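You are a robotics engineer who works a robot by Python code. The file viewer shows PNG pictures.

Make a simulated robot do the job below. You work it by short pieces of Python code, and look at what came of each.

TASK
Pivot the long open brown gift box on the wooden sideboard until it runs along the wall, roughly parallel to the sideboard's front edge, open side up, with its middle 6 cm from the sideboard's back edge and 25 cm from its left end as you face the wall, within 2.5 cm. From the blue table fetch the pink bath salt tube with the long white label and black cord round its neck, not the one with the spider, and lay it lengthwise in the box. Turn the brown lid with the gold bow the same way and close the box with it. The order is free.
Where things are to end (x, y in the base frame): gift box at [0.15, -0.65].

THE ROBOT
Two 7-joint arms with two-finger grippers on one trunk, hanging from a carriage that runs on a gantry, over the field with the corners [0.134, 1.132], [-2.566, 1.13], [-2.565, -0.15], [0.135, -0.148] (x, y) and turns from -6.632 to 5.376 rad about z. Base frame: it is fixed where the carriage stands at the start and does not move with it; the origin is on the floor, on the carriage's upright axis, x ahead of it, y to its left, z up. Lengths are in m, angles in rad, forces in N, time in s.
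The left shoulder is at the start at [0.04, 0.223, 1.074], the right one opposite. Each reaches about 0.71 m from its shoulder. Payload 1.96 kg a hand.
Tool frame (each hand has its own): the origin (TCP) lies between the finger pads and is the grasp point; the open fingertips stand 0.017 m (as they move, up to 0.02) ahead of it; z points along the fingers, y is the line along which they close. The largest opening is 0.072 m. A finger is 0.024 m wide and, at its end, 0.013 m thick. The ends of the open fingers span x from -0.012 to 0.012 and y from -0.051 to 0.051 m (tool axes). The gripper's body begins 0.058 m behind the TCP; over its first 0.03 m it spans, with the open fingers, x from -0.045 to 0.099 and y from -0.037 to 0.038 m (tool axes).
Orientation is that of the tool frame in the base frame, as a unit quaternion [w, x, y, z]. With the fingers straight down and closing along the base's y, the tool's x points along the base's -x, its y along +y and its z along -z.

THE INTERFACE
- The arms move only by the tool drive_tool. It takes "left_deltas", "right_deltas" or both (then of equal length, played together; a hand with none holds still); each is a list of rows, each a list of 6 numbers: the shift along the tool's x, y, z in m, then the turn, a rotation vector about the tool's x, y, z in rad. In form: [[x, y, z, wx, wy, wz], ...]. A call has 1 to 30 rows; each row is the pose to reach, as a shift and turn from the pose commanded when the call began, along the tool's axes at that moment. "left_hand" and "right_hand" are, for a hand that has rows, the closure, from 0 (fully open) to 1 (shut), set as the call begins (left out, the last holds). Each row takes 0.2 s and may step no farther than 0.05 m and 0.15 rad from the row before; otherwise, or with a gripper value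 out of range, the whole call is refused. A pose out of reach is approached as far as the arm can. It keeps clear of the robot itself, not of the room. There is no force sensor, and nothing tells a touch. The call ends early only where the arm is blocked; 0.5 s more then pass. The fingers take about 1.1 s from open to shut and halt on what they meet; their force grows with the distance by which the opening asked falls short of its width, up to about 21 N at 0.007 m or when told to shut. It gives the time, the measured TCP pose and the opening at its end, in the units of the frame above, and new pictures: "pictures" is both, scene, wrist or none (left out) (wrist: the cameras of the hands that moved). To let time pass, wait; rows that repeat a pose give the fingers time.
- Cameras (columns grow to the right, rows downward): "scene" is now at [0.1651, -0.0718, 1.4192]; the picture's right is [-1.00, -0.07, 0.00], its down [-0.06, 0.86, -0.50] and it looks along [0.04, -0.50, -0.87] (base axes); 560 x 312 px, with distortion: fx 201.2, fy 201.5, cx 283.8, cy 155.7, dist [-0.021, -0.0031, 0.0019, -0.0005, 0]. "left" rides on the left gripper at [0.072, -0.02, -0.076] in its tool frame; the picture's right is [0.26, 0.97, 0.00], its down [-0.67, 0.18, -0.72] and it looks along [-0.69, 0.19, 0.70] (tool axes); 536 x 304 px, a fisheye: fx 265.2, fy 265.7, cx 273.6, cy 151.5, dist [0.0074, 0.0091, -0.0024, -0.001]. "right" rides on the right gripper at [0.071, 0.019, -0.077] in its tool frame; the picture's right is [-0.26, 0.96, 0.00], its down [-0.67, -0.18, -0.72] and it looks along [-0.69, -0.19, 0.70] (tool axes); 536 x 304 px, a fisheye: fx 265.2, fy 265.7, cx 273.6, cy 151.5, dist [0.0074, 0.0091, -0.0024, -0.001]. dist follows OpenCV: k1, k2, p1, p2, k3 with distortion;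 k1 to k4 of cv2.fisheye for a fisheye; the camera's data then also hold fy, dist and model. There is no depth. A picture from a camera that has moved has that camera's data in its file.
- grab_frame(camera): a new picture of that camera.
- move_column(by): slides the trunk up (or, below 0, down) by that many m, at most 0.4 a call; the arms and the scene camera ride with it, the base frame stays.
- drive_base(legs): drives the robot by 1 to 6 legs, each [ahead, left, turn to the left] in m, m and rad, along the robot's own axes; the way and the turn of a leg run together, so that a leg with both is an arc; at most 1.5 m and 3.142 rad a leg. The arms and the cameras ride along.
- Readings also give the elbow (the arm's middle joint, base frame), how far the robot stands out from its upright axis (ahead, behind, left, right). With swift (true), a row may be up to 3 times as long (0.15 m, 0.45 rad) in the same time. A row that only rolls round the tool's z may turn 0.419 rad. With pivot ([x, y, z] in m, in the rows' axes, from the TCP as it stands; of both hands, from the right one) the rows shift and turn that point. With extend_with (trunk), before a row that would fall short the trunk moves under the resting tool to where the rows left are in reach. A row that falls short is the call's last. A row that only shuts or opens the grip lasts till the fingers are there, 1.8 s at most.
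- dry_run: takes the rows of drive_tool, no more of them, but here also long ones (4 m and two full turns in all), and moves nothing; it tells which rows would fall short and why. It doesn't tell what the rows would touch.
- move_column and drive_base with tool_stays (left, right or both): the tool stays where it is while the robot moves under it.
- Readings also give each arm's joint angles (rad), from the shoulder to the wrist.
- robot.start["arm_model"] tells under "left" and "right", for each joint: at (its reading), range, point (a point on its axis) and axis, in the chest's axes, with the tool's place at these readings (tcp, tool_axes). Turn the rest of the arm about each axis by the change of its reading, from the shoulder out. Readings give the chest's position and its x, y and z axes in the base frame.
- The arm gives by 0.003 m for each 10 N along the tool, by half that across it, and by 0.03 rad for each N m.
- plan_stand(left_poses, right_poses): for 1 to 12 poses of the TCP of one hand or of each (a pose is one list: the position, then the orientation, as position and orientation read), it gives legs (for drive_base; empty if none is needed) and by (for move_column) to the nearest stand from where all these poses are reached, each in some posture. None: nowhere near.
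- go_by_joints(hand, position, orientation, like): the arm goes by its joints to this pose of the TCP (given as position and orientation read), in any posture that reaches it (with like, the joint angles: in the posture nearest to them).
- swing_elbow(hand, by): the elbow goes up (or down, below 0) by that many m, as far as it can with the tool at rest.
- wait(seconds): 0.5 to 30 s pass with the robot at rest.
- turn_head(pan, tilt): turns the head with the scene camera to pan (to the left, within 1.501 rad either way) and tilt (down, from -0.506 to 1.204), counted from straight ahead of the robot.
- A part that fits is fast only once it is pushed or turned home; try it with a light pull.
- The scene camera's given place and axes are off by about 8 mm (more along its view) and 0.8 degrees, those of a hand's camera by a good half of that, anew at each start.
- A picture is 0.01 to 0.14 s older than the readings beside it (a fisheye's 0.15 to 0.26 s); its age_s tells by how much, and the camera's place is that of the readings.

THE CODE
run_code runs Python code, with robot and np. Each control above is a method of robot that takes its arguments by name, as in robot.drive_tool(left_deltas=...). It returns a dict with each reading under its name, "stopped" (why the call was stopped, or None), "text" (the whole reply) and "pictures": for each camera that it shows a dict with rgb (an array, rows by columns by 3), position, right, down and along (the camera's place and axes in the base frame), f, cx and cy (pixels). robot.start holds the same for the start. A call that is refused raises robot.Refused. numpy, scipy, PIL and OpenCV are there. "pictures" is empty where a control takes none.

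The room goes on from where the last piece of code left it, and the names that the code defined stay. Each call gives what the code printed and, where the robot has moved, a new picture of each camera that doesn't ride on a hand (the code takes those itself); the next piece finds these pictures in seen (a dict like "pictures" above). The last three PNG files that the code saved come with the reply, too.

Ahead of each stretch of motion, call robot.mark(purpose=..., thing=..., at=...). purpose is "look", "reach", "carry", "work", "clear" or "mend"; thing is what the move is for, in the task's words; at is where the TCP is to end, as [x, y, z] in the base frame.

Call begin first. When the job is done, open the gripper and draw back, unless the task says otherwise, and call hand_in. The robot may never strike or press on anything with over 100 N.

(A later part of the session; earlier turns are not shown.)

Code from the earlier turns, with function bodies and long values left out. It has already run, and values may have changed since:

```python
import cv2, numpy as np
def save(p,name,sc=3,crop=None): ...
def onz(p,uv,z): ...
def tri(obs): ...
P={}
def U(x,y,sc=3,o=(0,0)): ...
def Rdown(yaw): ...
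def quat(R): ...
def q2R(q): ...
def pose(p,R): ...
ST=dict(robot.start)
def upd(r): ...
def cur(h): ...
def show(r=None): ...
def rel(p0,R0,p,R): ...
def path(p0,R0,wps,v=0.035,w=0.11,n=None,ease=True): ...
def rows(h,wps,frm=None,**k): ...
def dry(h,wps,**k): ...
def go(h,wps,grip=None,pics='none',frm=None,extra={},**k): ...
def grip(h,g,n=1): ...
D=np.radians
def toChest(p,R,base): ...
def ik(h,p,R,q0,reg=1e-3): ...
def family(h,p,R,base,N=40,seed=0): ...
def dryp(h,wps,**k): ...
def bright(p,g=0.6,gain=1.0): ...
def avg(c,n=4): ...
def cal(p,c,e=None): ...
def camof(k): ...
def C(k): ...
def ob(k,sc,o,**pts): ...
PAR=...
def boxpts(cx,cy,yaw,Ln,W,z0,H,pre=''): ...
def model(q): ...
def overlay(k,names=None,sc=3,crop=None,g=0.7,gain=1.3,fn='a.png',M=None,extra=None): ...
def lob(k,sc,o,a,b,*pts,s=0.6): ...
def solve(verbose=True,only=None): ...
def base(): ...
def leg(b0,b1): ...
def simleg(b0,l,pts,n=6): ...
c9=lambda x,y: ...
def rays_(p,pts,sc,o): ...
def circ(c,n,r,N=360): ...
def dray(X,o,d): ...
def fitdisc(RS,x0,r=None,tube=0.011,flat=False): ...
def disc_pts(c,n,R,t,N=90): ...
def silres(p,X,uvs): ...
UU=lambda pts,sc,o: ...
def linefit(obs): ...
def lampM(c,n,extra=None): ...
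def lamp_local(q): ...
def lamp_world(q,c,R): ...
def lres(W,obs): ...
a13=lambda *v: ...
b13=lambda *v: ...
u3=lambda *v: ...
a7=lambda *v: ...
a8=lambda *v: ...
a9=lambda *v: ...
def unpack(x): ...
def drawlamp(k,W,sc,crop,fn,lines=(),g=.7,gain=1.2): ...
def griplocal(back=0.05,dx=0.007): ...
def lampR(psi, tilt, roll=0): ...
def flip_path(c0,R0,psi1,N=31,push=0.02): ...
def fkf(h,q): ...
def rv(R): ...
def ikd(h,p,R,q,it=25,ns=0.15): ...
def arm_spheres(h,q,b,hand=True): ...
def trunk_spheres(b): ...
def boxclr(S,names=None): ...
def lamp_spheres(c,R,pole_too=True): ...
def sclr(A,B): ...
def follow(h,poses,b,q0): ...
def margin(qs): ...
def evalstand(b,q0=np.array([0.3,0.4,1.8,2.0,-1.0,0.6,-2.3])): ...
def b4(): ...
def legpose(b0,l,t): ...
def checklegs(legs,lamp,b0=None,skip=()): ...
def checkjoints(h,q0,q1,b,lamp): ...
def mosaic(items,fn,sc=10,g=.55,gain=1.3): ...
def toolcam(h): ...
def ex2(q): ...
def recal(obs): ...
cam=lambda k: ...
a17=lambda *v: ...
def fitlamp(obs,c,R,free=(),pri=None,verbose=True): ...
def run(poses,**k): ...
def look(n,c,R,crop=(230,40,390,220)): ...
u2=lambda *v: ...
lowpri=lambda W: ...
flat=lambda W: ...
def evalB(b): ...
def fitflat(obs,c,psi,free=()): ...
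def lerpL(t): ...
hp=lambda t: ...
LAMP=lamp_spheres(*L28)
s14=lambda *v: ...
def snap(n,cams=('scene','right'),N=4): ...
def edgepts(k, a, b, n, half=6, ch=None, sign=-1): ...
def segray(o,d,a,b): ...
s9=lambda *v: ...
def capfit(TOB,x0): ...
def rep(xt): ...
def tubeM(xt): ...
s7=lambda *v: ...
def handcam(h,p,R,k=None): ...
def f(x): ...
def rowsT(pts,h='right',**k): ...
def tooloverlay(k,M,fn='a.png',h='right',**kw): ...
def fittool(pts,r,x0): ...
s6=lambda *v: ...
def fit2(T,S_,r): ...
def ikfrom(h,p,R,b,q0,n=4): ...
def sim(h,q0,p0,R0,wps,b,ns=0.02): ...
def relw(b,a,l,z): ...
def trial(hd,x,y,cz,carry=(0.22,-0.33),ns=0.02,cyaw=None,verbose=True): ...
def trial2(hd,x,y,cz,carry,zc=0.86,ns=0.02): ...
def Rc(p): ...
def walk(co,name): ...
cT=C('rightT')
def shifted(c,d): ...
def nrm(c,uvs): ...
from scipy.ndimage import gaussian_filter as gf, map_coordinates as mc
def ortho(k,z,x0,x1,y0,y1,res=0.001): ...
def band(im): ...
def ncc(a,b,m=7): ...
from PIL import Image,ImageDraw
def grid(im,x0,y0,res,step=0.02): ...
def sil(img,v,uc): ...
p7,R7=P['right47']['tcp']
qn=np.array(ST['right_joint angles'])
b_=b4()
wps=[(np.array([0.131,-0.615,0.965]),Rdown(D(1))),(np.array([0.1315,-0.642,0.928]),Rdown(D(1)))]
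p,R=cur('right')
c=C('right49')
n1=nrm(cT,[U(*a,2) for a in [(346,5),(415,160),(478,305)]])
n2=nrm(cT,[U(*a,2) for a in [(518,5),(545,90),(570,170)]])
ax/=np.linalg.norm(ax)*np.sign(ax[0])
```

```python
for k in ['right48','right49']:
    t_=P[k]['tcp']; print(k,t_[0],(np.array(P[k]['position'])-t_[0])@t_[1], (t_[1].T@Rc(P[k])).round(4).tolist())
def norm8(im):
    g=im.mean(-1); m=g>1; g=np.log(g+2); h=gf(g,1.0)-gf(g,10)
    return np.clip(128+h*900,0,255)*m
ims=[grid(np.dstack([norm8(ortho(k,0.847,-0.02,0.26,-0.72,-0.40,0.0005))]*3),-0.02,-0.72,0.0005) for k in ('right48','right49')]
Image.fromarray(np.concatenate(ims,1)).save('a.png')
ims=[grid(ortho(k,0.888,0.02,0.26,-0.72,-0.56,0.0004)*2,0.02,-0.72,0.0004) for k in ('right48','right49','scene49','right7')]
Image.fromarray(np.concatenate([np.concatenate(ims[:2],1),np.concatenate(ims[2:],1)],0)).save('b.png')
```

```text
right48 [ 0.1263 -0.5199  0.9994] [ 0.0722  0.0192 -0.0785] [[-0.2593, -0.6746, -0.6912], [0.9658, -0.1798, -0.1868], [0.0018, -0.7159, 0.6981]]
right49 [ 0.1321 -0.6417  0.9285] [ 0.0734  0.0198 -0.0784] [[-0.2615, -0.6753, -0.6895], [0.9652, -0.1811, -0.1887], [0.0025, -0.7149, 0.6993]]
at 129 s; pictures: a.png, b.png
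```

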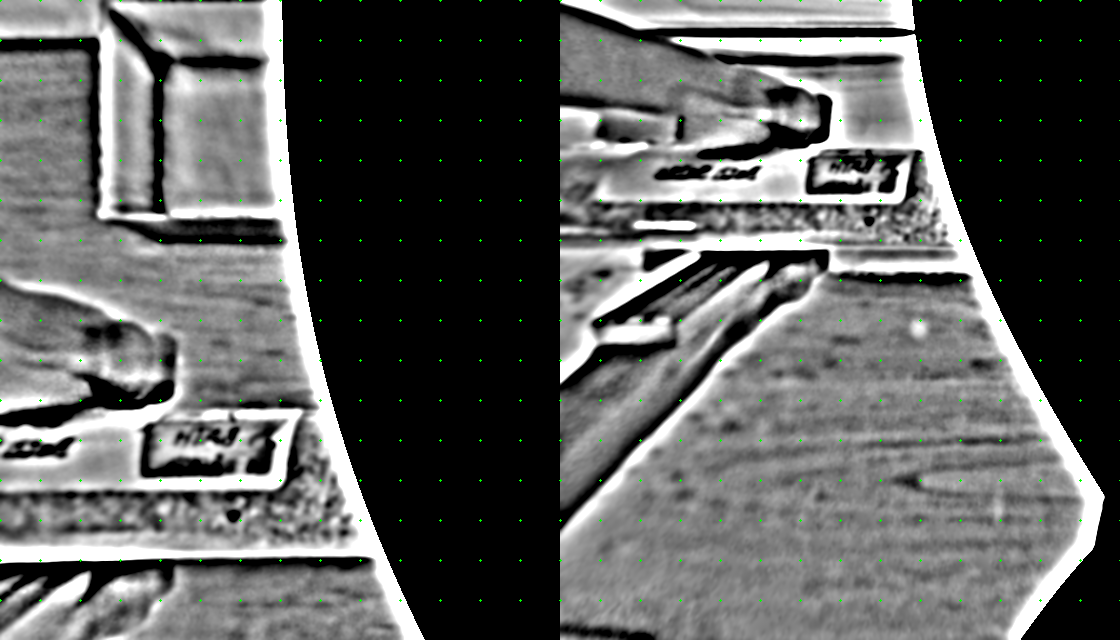

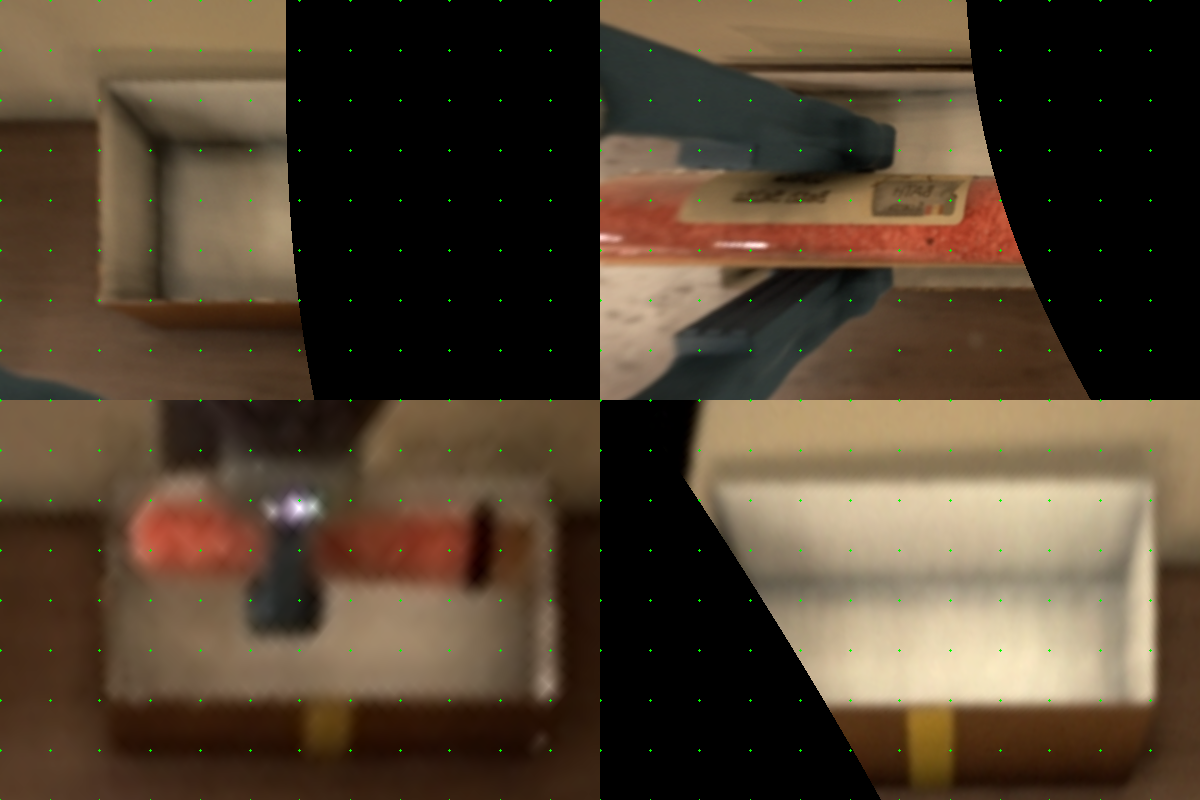

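```python
p,R=cur('right')
robot.mark(purpose='carry',thing='pink bath salt tube with the long white label',at=[0.131,-0.645,0.873])
s=[(0.4,0.08),(0.85,0.3),(1,0.58),(1,0.82),(1,0.95),(1,1)]
r=robot.drive_tool(right_deltas=[[-0.0005*a,0.0035*a,0.055*b_,0,0.085*a,0] for a,b_ in s]); upd(r); show()
snap(50,['right','scene'],N=6)
save(bright(P['right50']['rgb']),'a.png',2)
save(bright(P['scene50']['rgb']),'b.png',8,(300,90,430,190))
```

```text
t 130.4 stopped None base [-0.0696, -0.1069, -0.436] chest [-0.0723, -0.1102, 1.2343]
left [0.3736 0.1396 1.1028] yaw 75.8 z [ 0.0044  0.0009 -1.    ] w 0.072 q [2.95, 1.086, 0.243, 1.936, 1.412, -0.449, -2.452] elb [0.1999, 0.2623, 1.3546]
right [ 0.1325 -0.6465  0.8741] yaw 1.0 z [ 0.0879  0.0028 -0.9961] w 0.0204 q [1.702, 0.89, 0.716, 1.318, 0.757, -0.248, 1.63] elb [-0.0471, -0.5758, 1.2357]
at 130 s; pictures: scene, a.png, b.png
```

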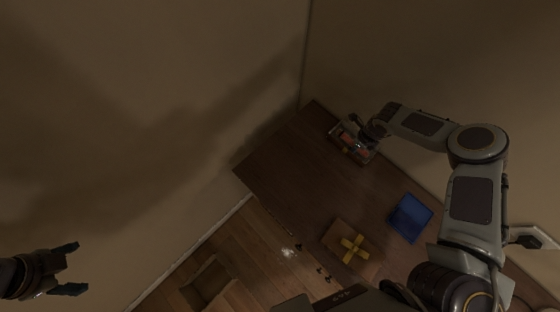

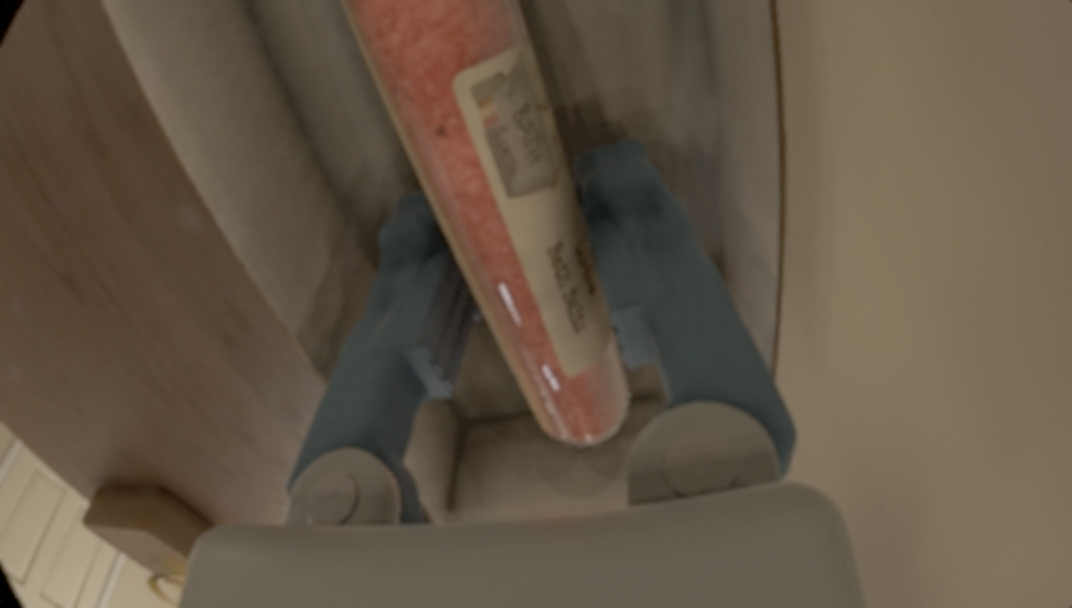

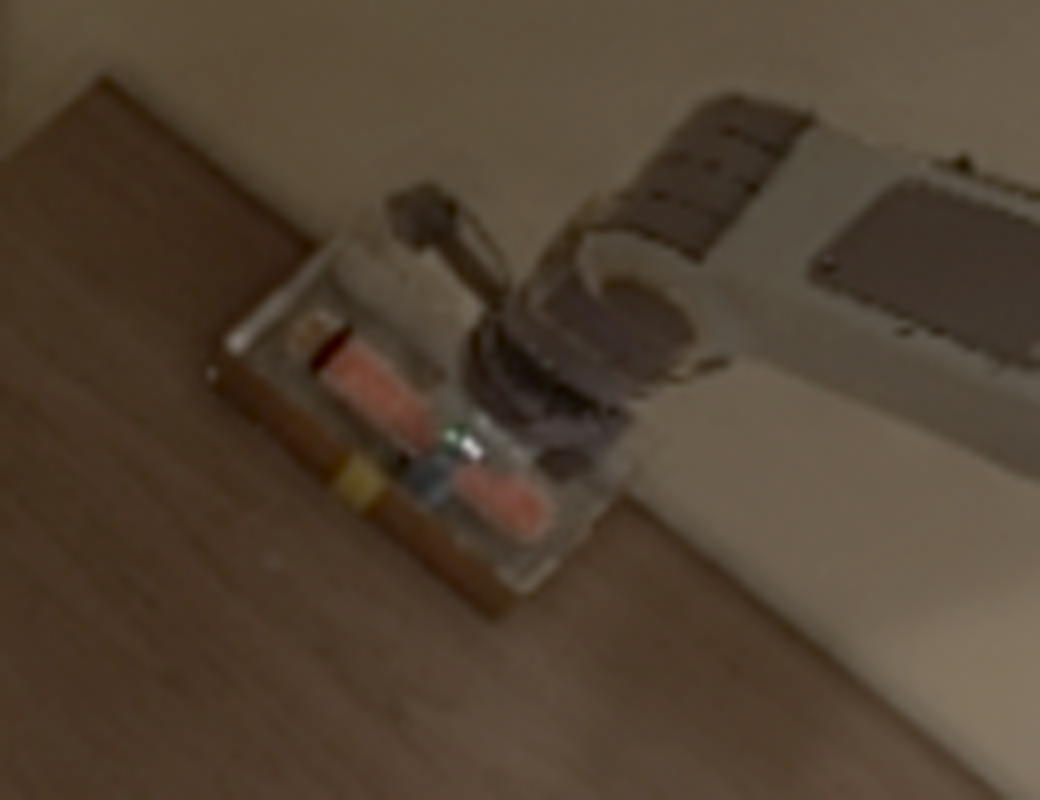

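```python
c=C('right50'); print(c['position'])
nf=nrm(c,[U(*a,2) for a in [(101,2),(160,128),(240,262),(322,380)]]); nb=nrm(c,[U(*a,2) for a in [(778,2),(786,130),(784,260),(777,375)]])
ni=nrm(c,[U(*a,2) for a in [(243,2),(290,110),(345,205),(462,423)]])
def yat(n,c0,x,z): return c0[1]-(n[0]*(x-c0[0])+n[2]*(z-c0[2]))/n[1]
for z in [0.880,0.884,0.888,0.892]:
    print(z,[round(yat(n,c['position'],x,z),4) for n in (nf,nb) for x in (0.1,0.18)])
for z in [0.842,0.846,0.85,0.854]:
    print(z,[round(yat(ni,c['position'],x,z),4) for x in (0.07,0.18)],np.ravel(onz(c,U(462,423,2),z)).round(4))
save(bright(P['right50']['rgb']),'a.png',5,(20,0,260,240))
save(bright(P['right50']['rgb']),'b.png',5,(200,0,440,270))
```

```text
[ 0.1919 -0.667   0.9536]
0.88 [np.float64(-0.5931), np.float64(-0.5934), np.float64(-0.6935), np.float64(-0.6938)]
0.884 [np.float64(-0.5971), np.float64(-0.5974), np.float64(-0.692), np.float64(-0.6924)]
0.888 [np.float64(-0.6011), np.float64(-0.6014), np.float64(-0.6906), np.float64(-0.6909)]
0.892 [np.float64(-0.6051), np.float64(-0.6054), np.float64(-0.6891), np.float64(-0.6895)]
0.842 [np.float64(-0.5974), np.float64(-0.5966)] [ 0.0523 -0.5968  0.842 ]
0.846 [np.float64(-0.5999), np.float64(-0.5992)] [ 0.0573 -0.5993  0.846 ]
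0.85 [np.float64(-0.6024), np.float64(-0.6017)] [ 0.0623 -0.6018  0.85  ]
0.854 [np.float64(-0.6049), np.float64(-0.6042)] [ 0.0673 -0.6043  0.854 ]
at 130 s; pictures: a.png, b.png
```

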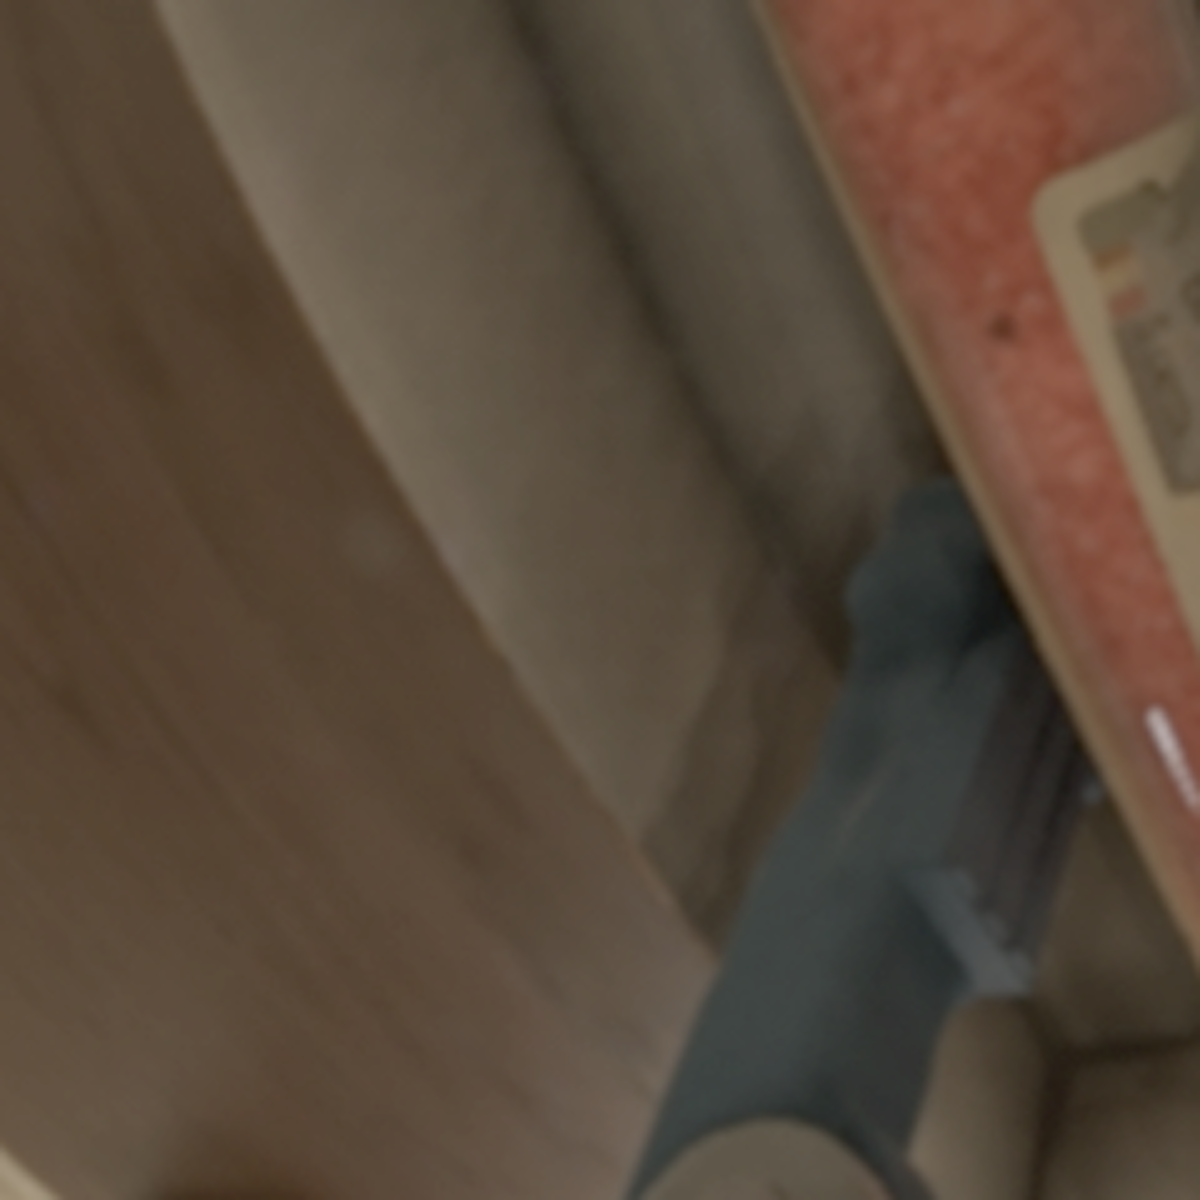

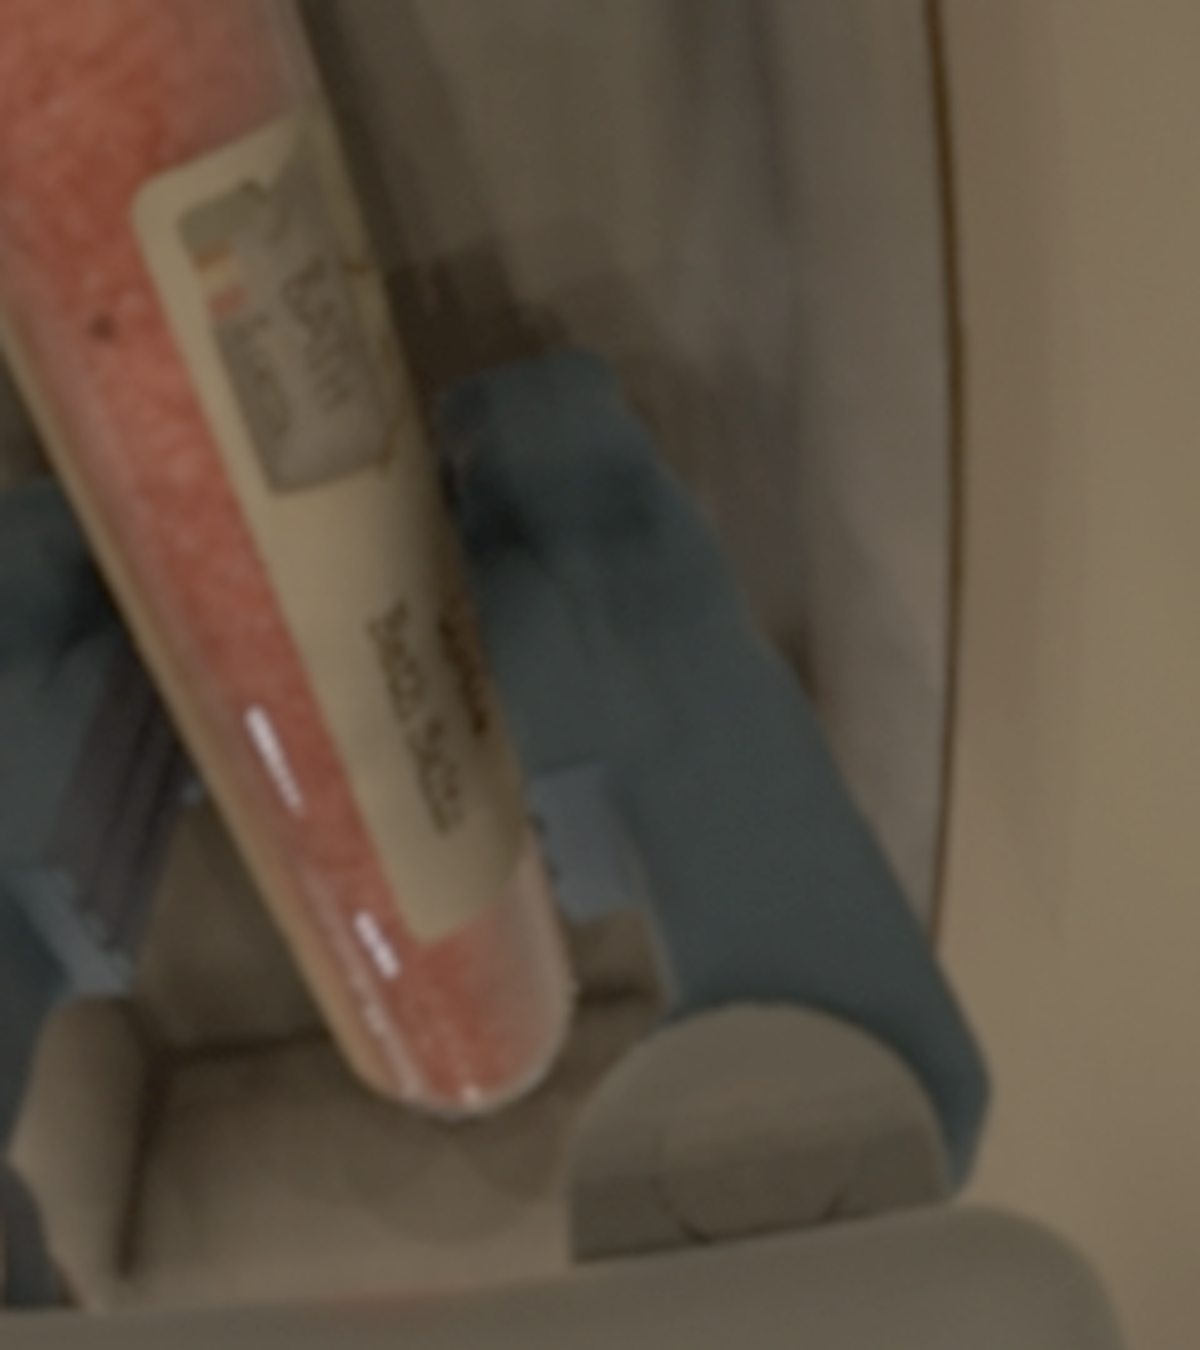

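```python
p,R=cur('right')
pe=np.array([0.20,-0.565,0.99])
wps=[(p+[0,0,0.045],R),(p+[0.015,0.015,0.08],Rdown(D(1))),(pe,Rdown(D(1)))]
print(dry('right',wps))
robot.mark(purpose='clear',thing='pink bath salt tube with the long white label',at=[float(v) for v in pe])
grip('right',0.555); print(ST['right_width'])
snap(51,['right'],N=2)
go('right',wps,v=0.03); show()
snap(52,['right','scene'],N=8)
save(bright(P['right51']['rgb']),'c.png',2)
save(bright(P['right52']['rgb']),'a.png',2)
save(bright(P['scene52']['rgb']),'b.png',8,(300,90,430,190))
```

```text
every row is in reach
None
0.0313
t 132.8 stopped None base [-0.0696, -0.107, -0.436] chest [-0.0723, -0.1103, 1.2343]
left [0.3736 0.1395 1.1028] yaw 75.8 z [ 0.0016  0.0012 -1.    ] w 0.072 q [2.95, 1.086, 0.243, 1.936, 1.412, -0.449, -2.452] elb [0.1999, 0.2623, 1.3546]
right [ 0.2004 -0.5647  0.9896] yaw 1.0 z [-0.006  -0.0001 -1.    ] w 0.0313 q [1.967, 0.656, 0.822, 1.459, 1.114, -0.365, 1.89] elb [0.0039, -0.5448, 1.3027]
at 133 s; pictures: scene, c.png, a.png, b.png
```

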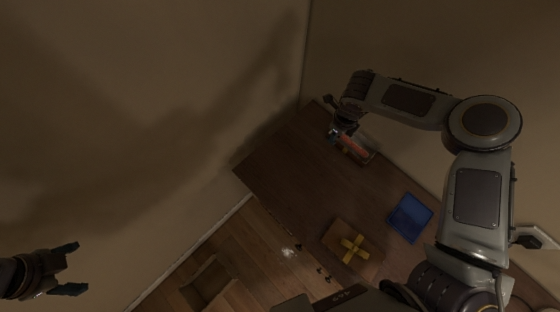

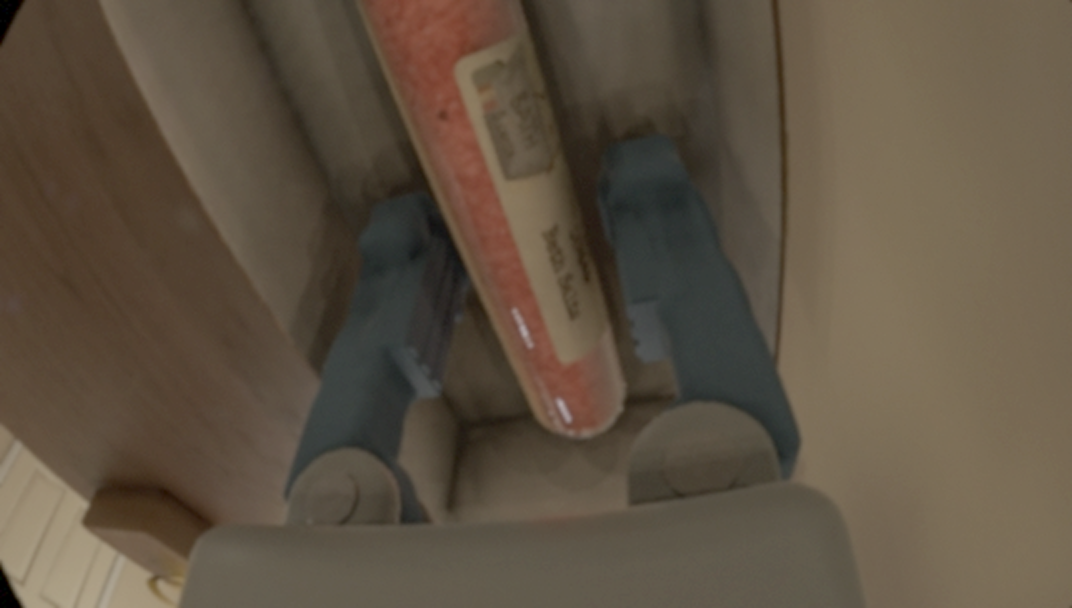

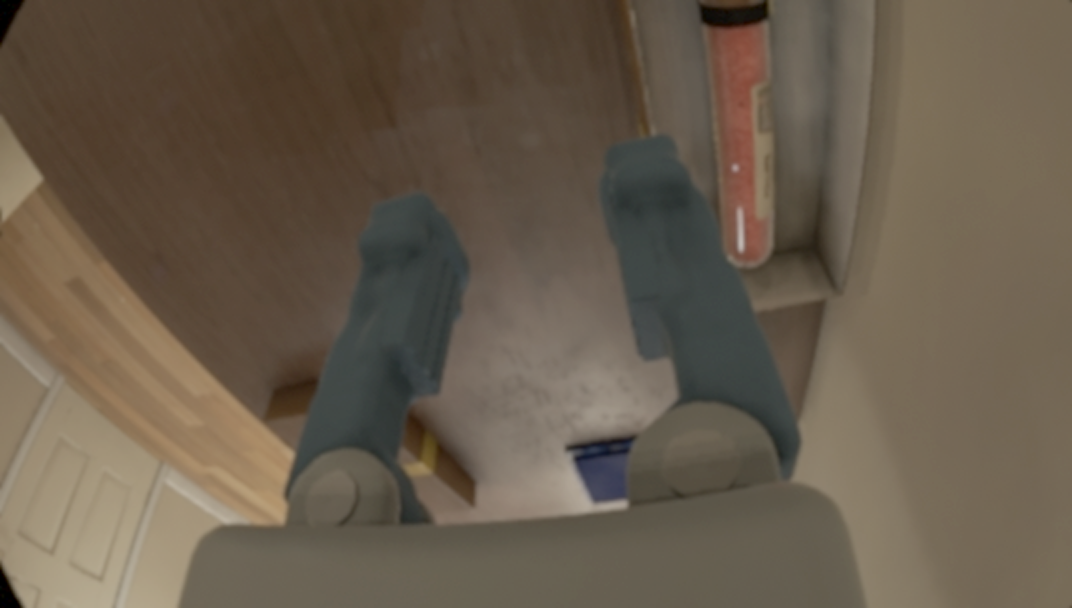

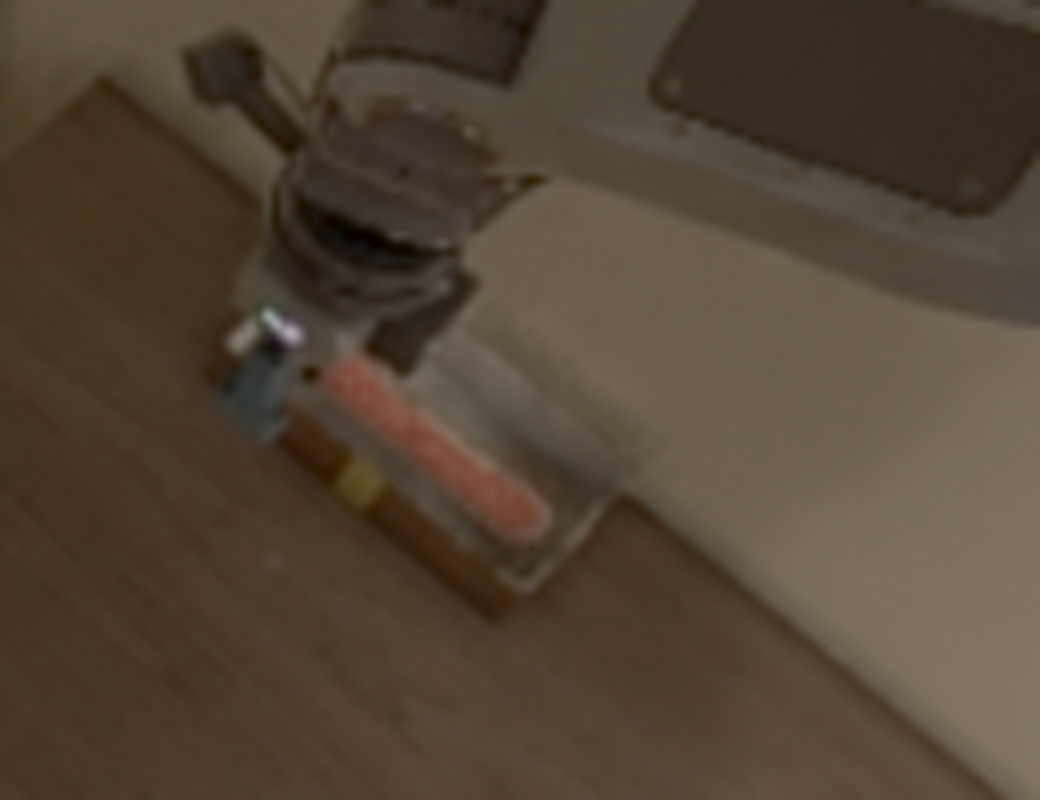

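```python
save(bright(P['scene52']['rgb']),'a.png',10,(305,200,405,295))
save(P['left13']['rgb'],'b.png',5,(310,0,536,190))
save(bright(P['right48']['rgb']),'c.png',7,(115,125,275,250))
print(PAR)
```

```text
{'zt': np.float64(0.8467182469267275), 'bx': np.float64(0.31858945297423946), 'by': np.float64(-0.33571931403397753), 'byaw': np.float64(4.103358477920134), 'BL_': np.float64(0.17998612927920205), 'BW': np.float64(0.08962252724174043), 'BH': np.float64(0.04085626934543889), 'FLx': np.float64(0.401876126117858), 'FLy': np.float64(-0.24644949734091456), 'BLx': np.float64(0.402149647025391), 'BLy': np.float64(-0.7017749462933899), 'BRx': np.float64(-0.7915980523053918), 'BRy': np.float64(-0.7037092551031154), 'p1x': np.float64(-0.31390622175746785), 'p1y': np.float64(-0.4682904782449461), 'p2x': np.float64(-0.5122208147989838), 'p2y': np.float64(-0.4744870617897297), 'p3x': np.float64(-0.5153110228950214), 'p3y': np.float64(-0.27589939657795887), 'p4x': np.float64(-0.31876249563746895), 'p4y': np.float64(-0.27065382903963026), 'FRy': np.float64(-0.24736378963135738), 'pw': np.float64(0.007578284991923555), 'ya': np.float64(0.026086357081986516), 'za': np.float64(-0.016414225832539653), 'yb': np.float64(0.019287360795120567), 'zb': np.float64(-0.01685272389362119), 'yc': np.float64(0.029160874342517785), 'zc': np.float64(-0.016140024814824072), 'yd': np.float64(0.012865033557720942), 'zd': np.float64(-0.018222468189022074), 'tBLx': np.float64(-0.9208680754640758), 'tBLy': np.float64(-0.69538340199426), 'tFLx': np.float64(-0.917723381749415), 'tFLy': np.float64(0.06468914099534233), 'ztab': np.float64(0.7414940583004074), 'FRx': np.float64(-0.7939869602291693), 'sx': np.float64(-0.3960031920097047), 'sy': np.float64(-0.6997426736654514), 'sz': np.float64(0.9991074900441698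), 'sw': np.float64(0.042473066042719755), 'sh': np.float64(0.04329093753438866), 'kx': np.float64(-0.4196975917484888), 'ky': np.float64(-0.23678631820921225), 'kz': np.float64(0.7091410172243025)}
at 133 s; pictures: a.png, b.png, c.png
```

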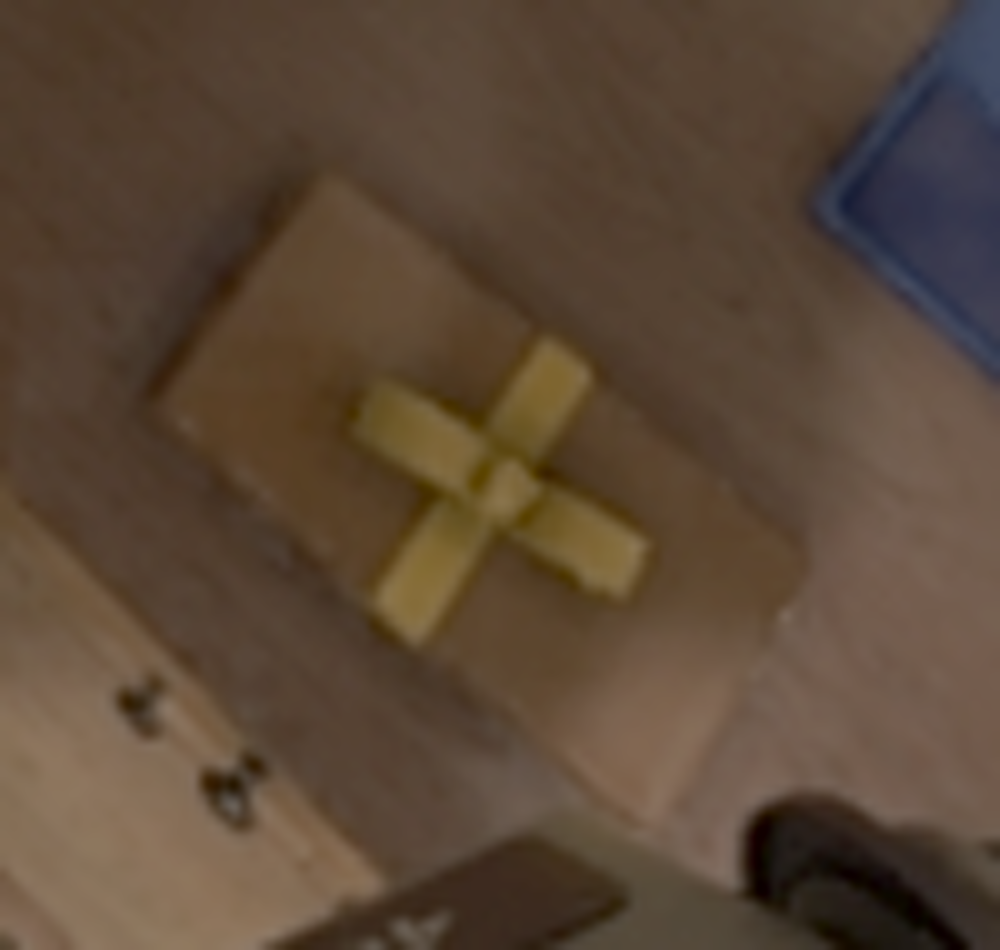

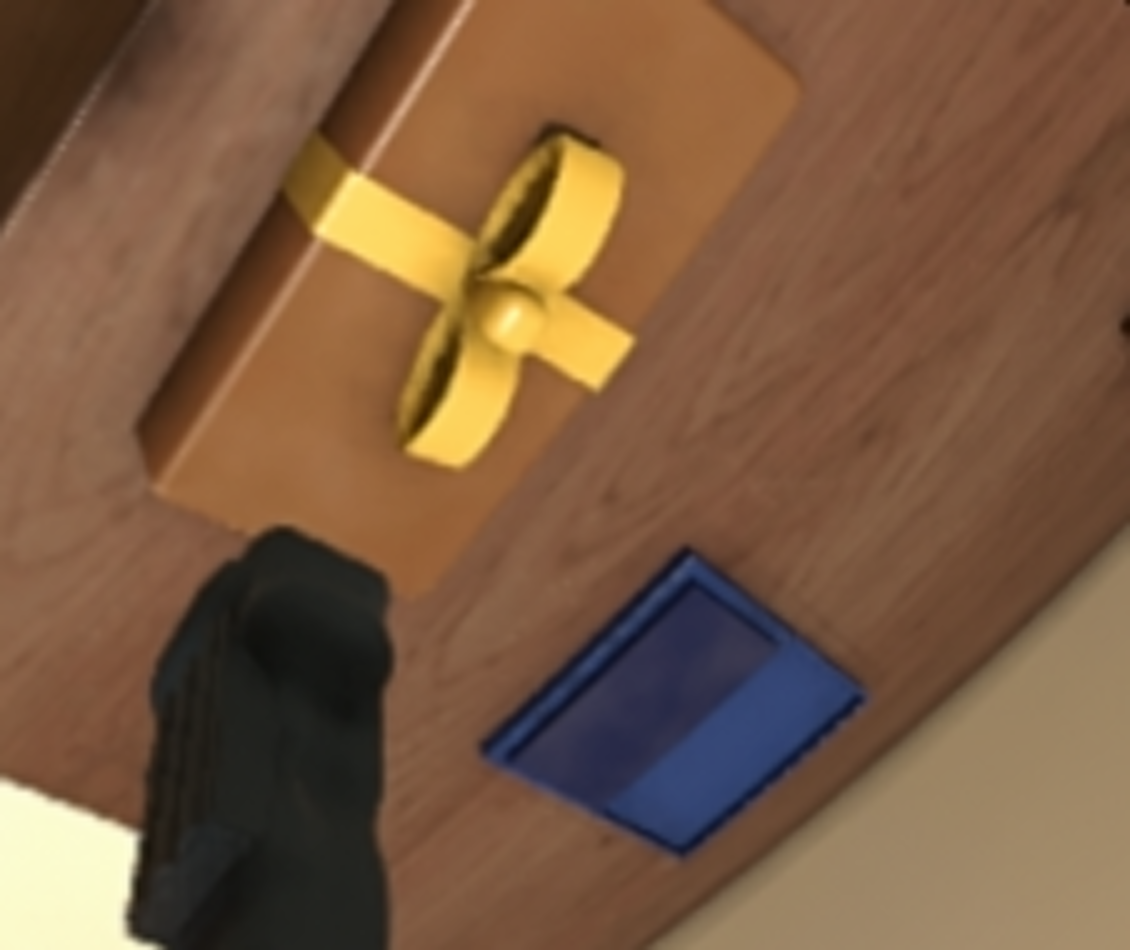

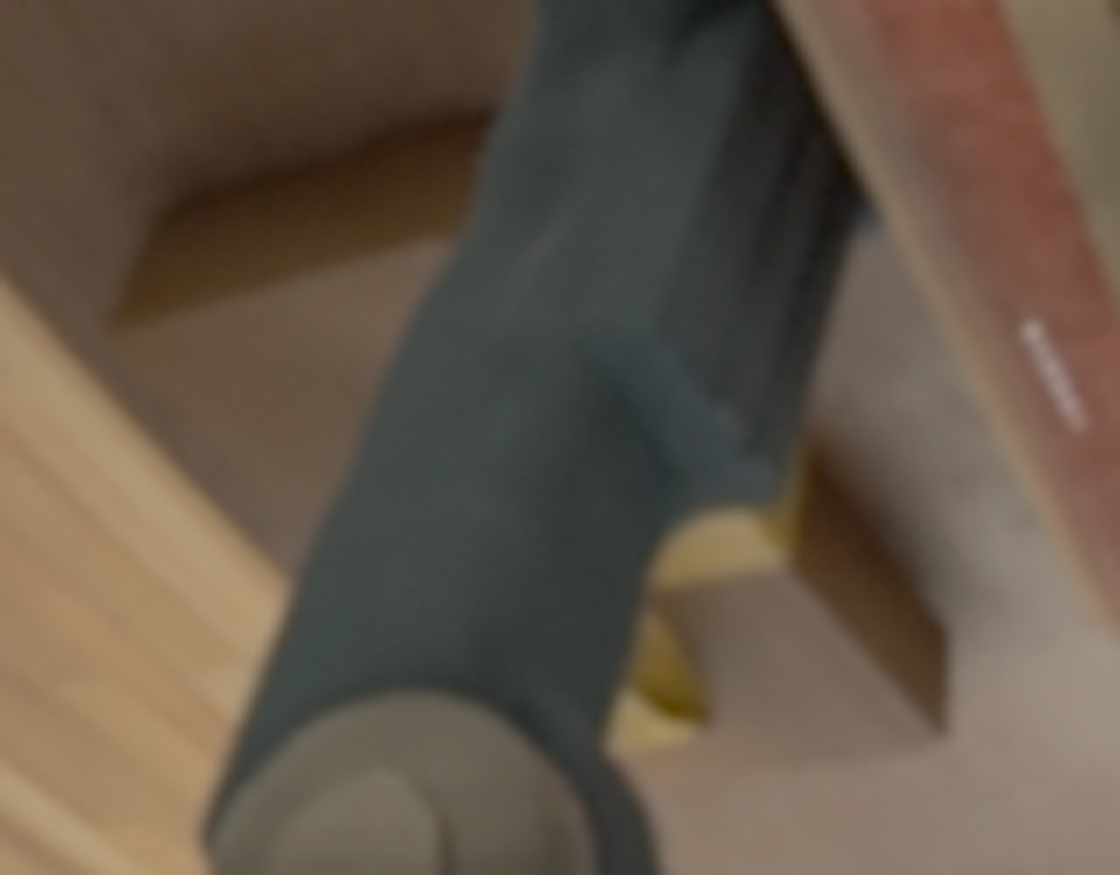

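```python
S52=lambda x,y:('scene52',U(x,y,10,(305,200)))
L13=lambda x,y:('left13',U(x,y,5,(310,0)))
R48=lambda x,y:('right48',U(x,y,7,(115,125)))
def T3(obs):
    X_,e=tri([(C(k),uv) for k,uv in obs]); return X_.round(4),np.round(e,1)
print('top +x,front',T3([S52(155,408),R48(112,328)]))
print('top +x,back',T3([S52(328,172),L13(803,90)]))
print('top -x,back',T3([S52(810,560),L13(415,600),R48(943,738)]))
print('top -x,front',T3([S52(642,828),L13(155,490)]))
print('rib front +x',T3([S52(372,605),L13(357,173)]),'rib front -x',T3([S52(420,645),L13(316,232)]))
print('rib back +x',T3([S52(547,335),L13(635,342)]),'rib back -x',T3([S52(595,377),L13(598,391),R48(790,567)]))
print('knot',T3([S52(507,488),L13(510,320)]))
print('bow +x front',T3([S52(352,428),L13(563,137)]),'bow +x back',T3([S52(385,380),L13(620,165)]))
print('bow -x front',T3([S52(618,602),L13(405,452)]),'bow -x back',T3([S52(652,548),L13(462,468)]))
print('bottom',np.ravel(onz(C('left13'),L13(137,432)[1],0.847)),np.ravel(onz(C('right48'),R48(945,630)[1],0.847)),np.ravel(onz(C('right48'),R48(160,208)[1],0.847)))
```

```text
top +x,front (array([ 0.0083, -0.2956,  0.8724]), array([0.4, 0.8]))
top +x,back (array([ 0.0169, -0.39  ,  0.8748]), array([0.1, 0.2]))
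top -x,back (array([-0.1665, -0.4056,  0.875 ]), array([0.4, 0.3, 0.8]))
top -x,front (array([-0.1717, -0.3098,  0.8785]), array([0.1, 0.2]))
rib front +x (array([-0.073 , -0.2987,  0.8829]), array([0.2, 0.6])) rib front -x (array([-0.0911, -0.3008,  0.8802]), array([0.3, 0.7]))
rib back +x (array([-0.066 , -0.401 ,  0.8752]), array([0.2, 0.4])) rib back -x (array([-0.0838, -0.401 ,  0.878 ]), array([0.3, 1.2, 0.5]))
knot (array([-0.0801, -0.3526,  0.8904]), array([0.3, 0.7]))
bow +x front (array([-0.0358, -0.3323,  0.8886]), array([0.1, 0.3])) bow +x back (array([-0.0331, -0.3499,  0.8892]), array([0.5, 1.3]))
bow -x front (array([-0.1227, -0.3506,  0.8952]), array([0.2, 0.5])) bow -x back (array([-0.1204, -0.3702,  0.893 ]), array([0.8, 1.6]))
bottom [-0.1734 -0.3117  0.847 ] [-0.1632 -0.4044  0.847 ] [ 0.0122 -0.301   0.847 ]
at 133 s; pictures: none, as the robot has not moved
```

```python
bb=base(); p,R=cur('right')
dxy=np.array([-0.078+0.045,-0.351])-p[:2]
b1=np.array([bb[0]+dxy[0],bb[1]+dxy[1],bb[2]])
legs=[leg(np.array(bb[:3]),b1)]
print(b1,legs); cl=checklegs(legs,LAMP)
if cl>0.05:
    robot.mark(purpose='reach',thing='brown lid with the gold bow',at=[-0.078,-0.351,0.899])
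    r=robot.drive_base(legs=[[float(v) for v in l] for l in legs]); upd(r); show()
    snap(53,['right','scene'],N=8)
    save(bright(P['right53']['rgb']),'a.png',2)
    save(bright(P['scene53']['rgb']),'b.png',2)
```

```text
[-0.3057  0.1034 -0.4302] [[-0.30126074204598213, 0.09687732088525249, 0.0]]
end [-0.3057  0.1034 -0.4302  1.2343] {('left', 'wall2'): 0.064, ('right', 'wall'): 0.097, ('right', 'sideboard'): 0.126, ('right', 'wall2'): 0.184, ('right', 'lamp'): 0.26}
t 135.1 stopped None base [-0.3065, 0.108, -0.429] chest [-0.3082, 0.1051, 1.2353]
left [0.1382 0.3563 1.102 ] yaw 75.9 z [ 0.0025 -0.0032 -1.    ] w 0.072 q [2.95, 1.087, 0.243, 1.934, 1.412, -0.449, -2.452] elb [-0.0404, 0.479, 1.354]
right [-0.0348 -0.3482  0.9887] yaw 1.4 z [-0.004  0.002 -1.   ] w 0.0313 q [1.969, 0.658, 0.822, 1.461, 1.112, -0.365, 1.888] elb [-0.2353, -0.3307, 1.3006]
at 135 s; pictures: scene, a.png, b.png
```

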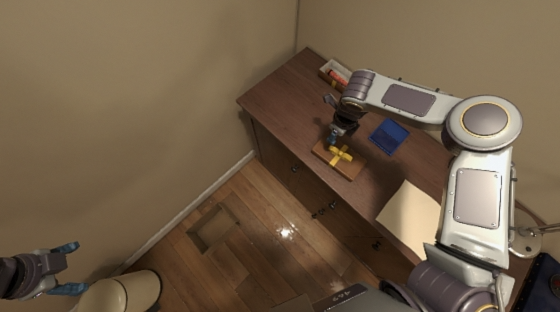

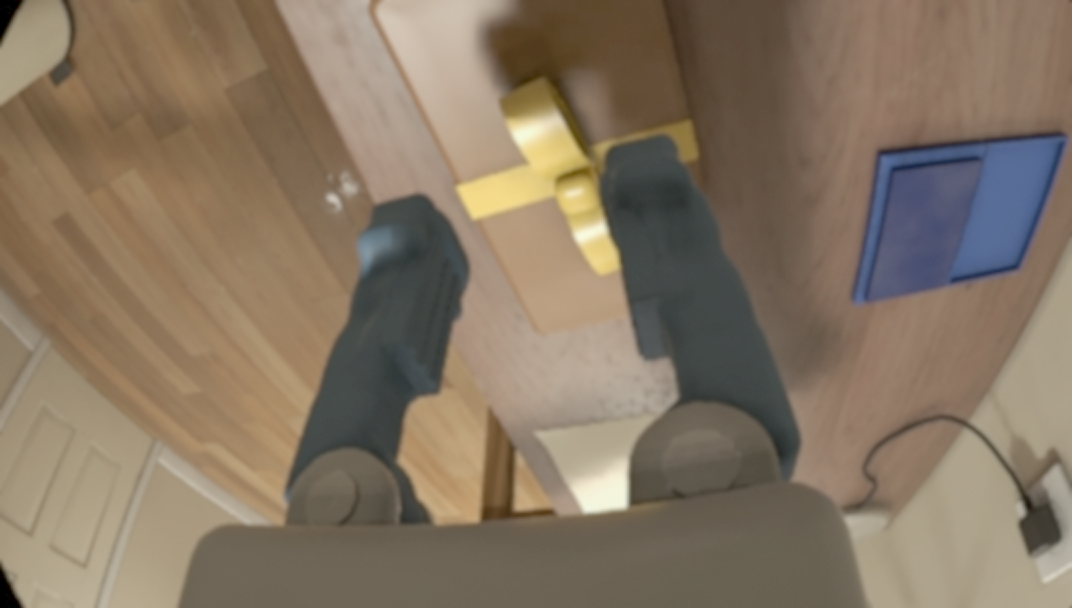

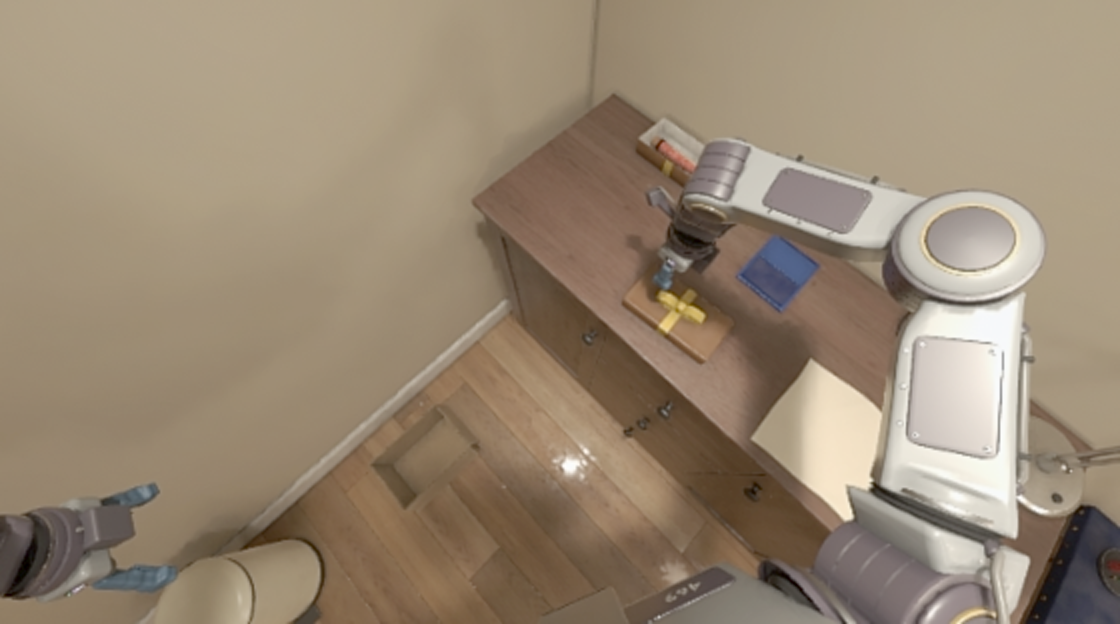

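```python
save(P['right53']['rgb'],'a.png',6,(175,0,365,180))
save(P['scene53']['rgb'],'b.png',12,(300,125,380,190))
save(P['right53']['rgb'],'c.png',10,(220,30,330,145))
```

```text
at 135 s; pictures: a.png, b.png, c.png
```

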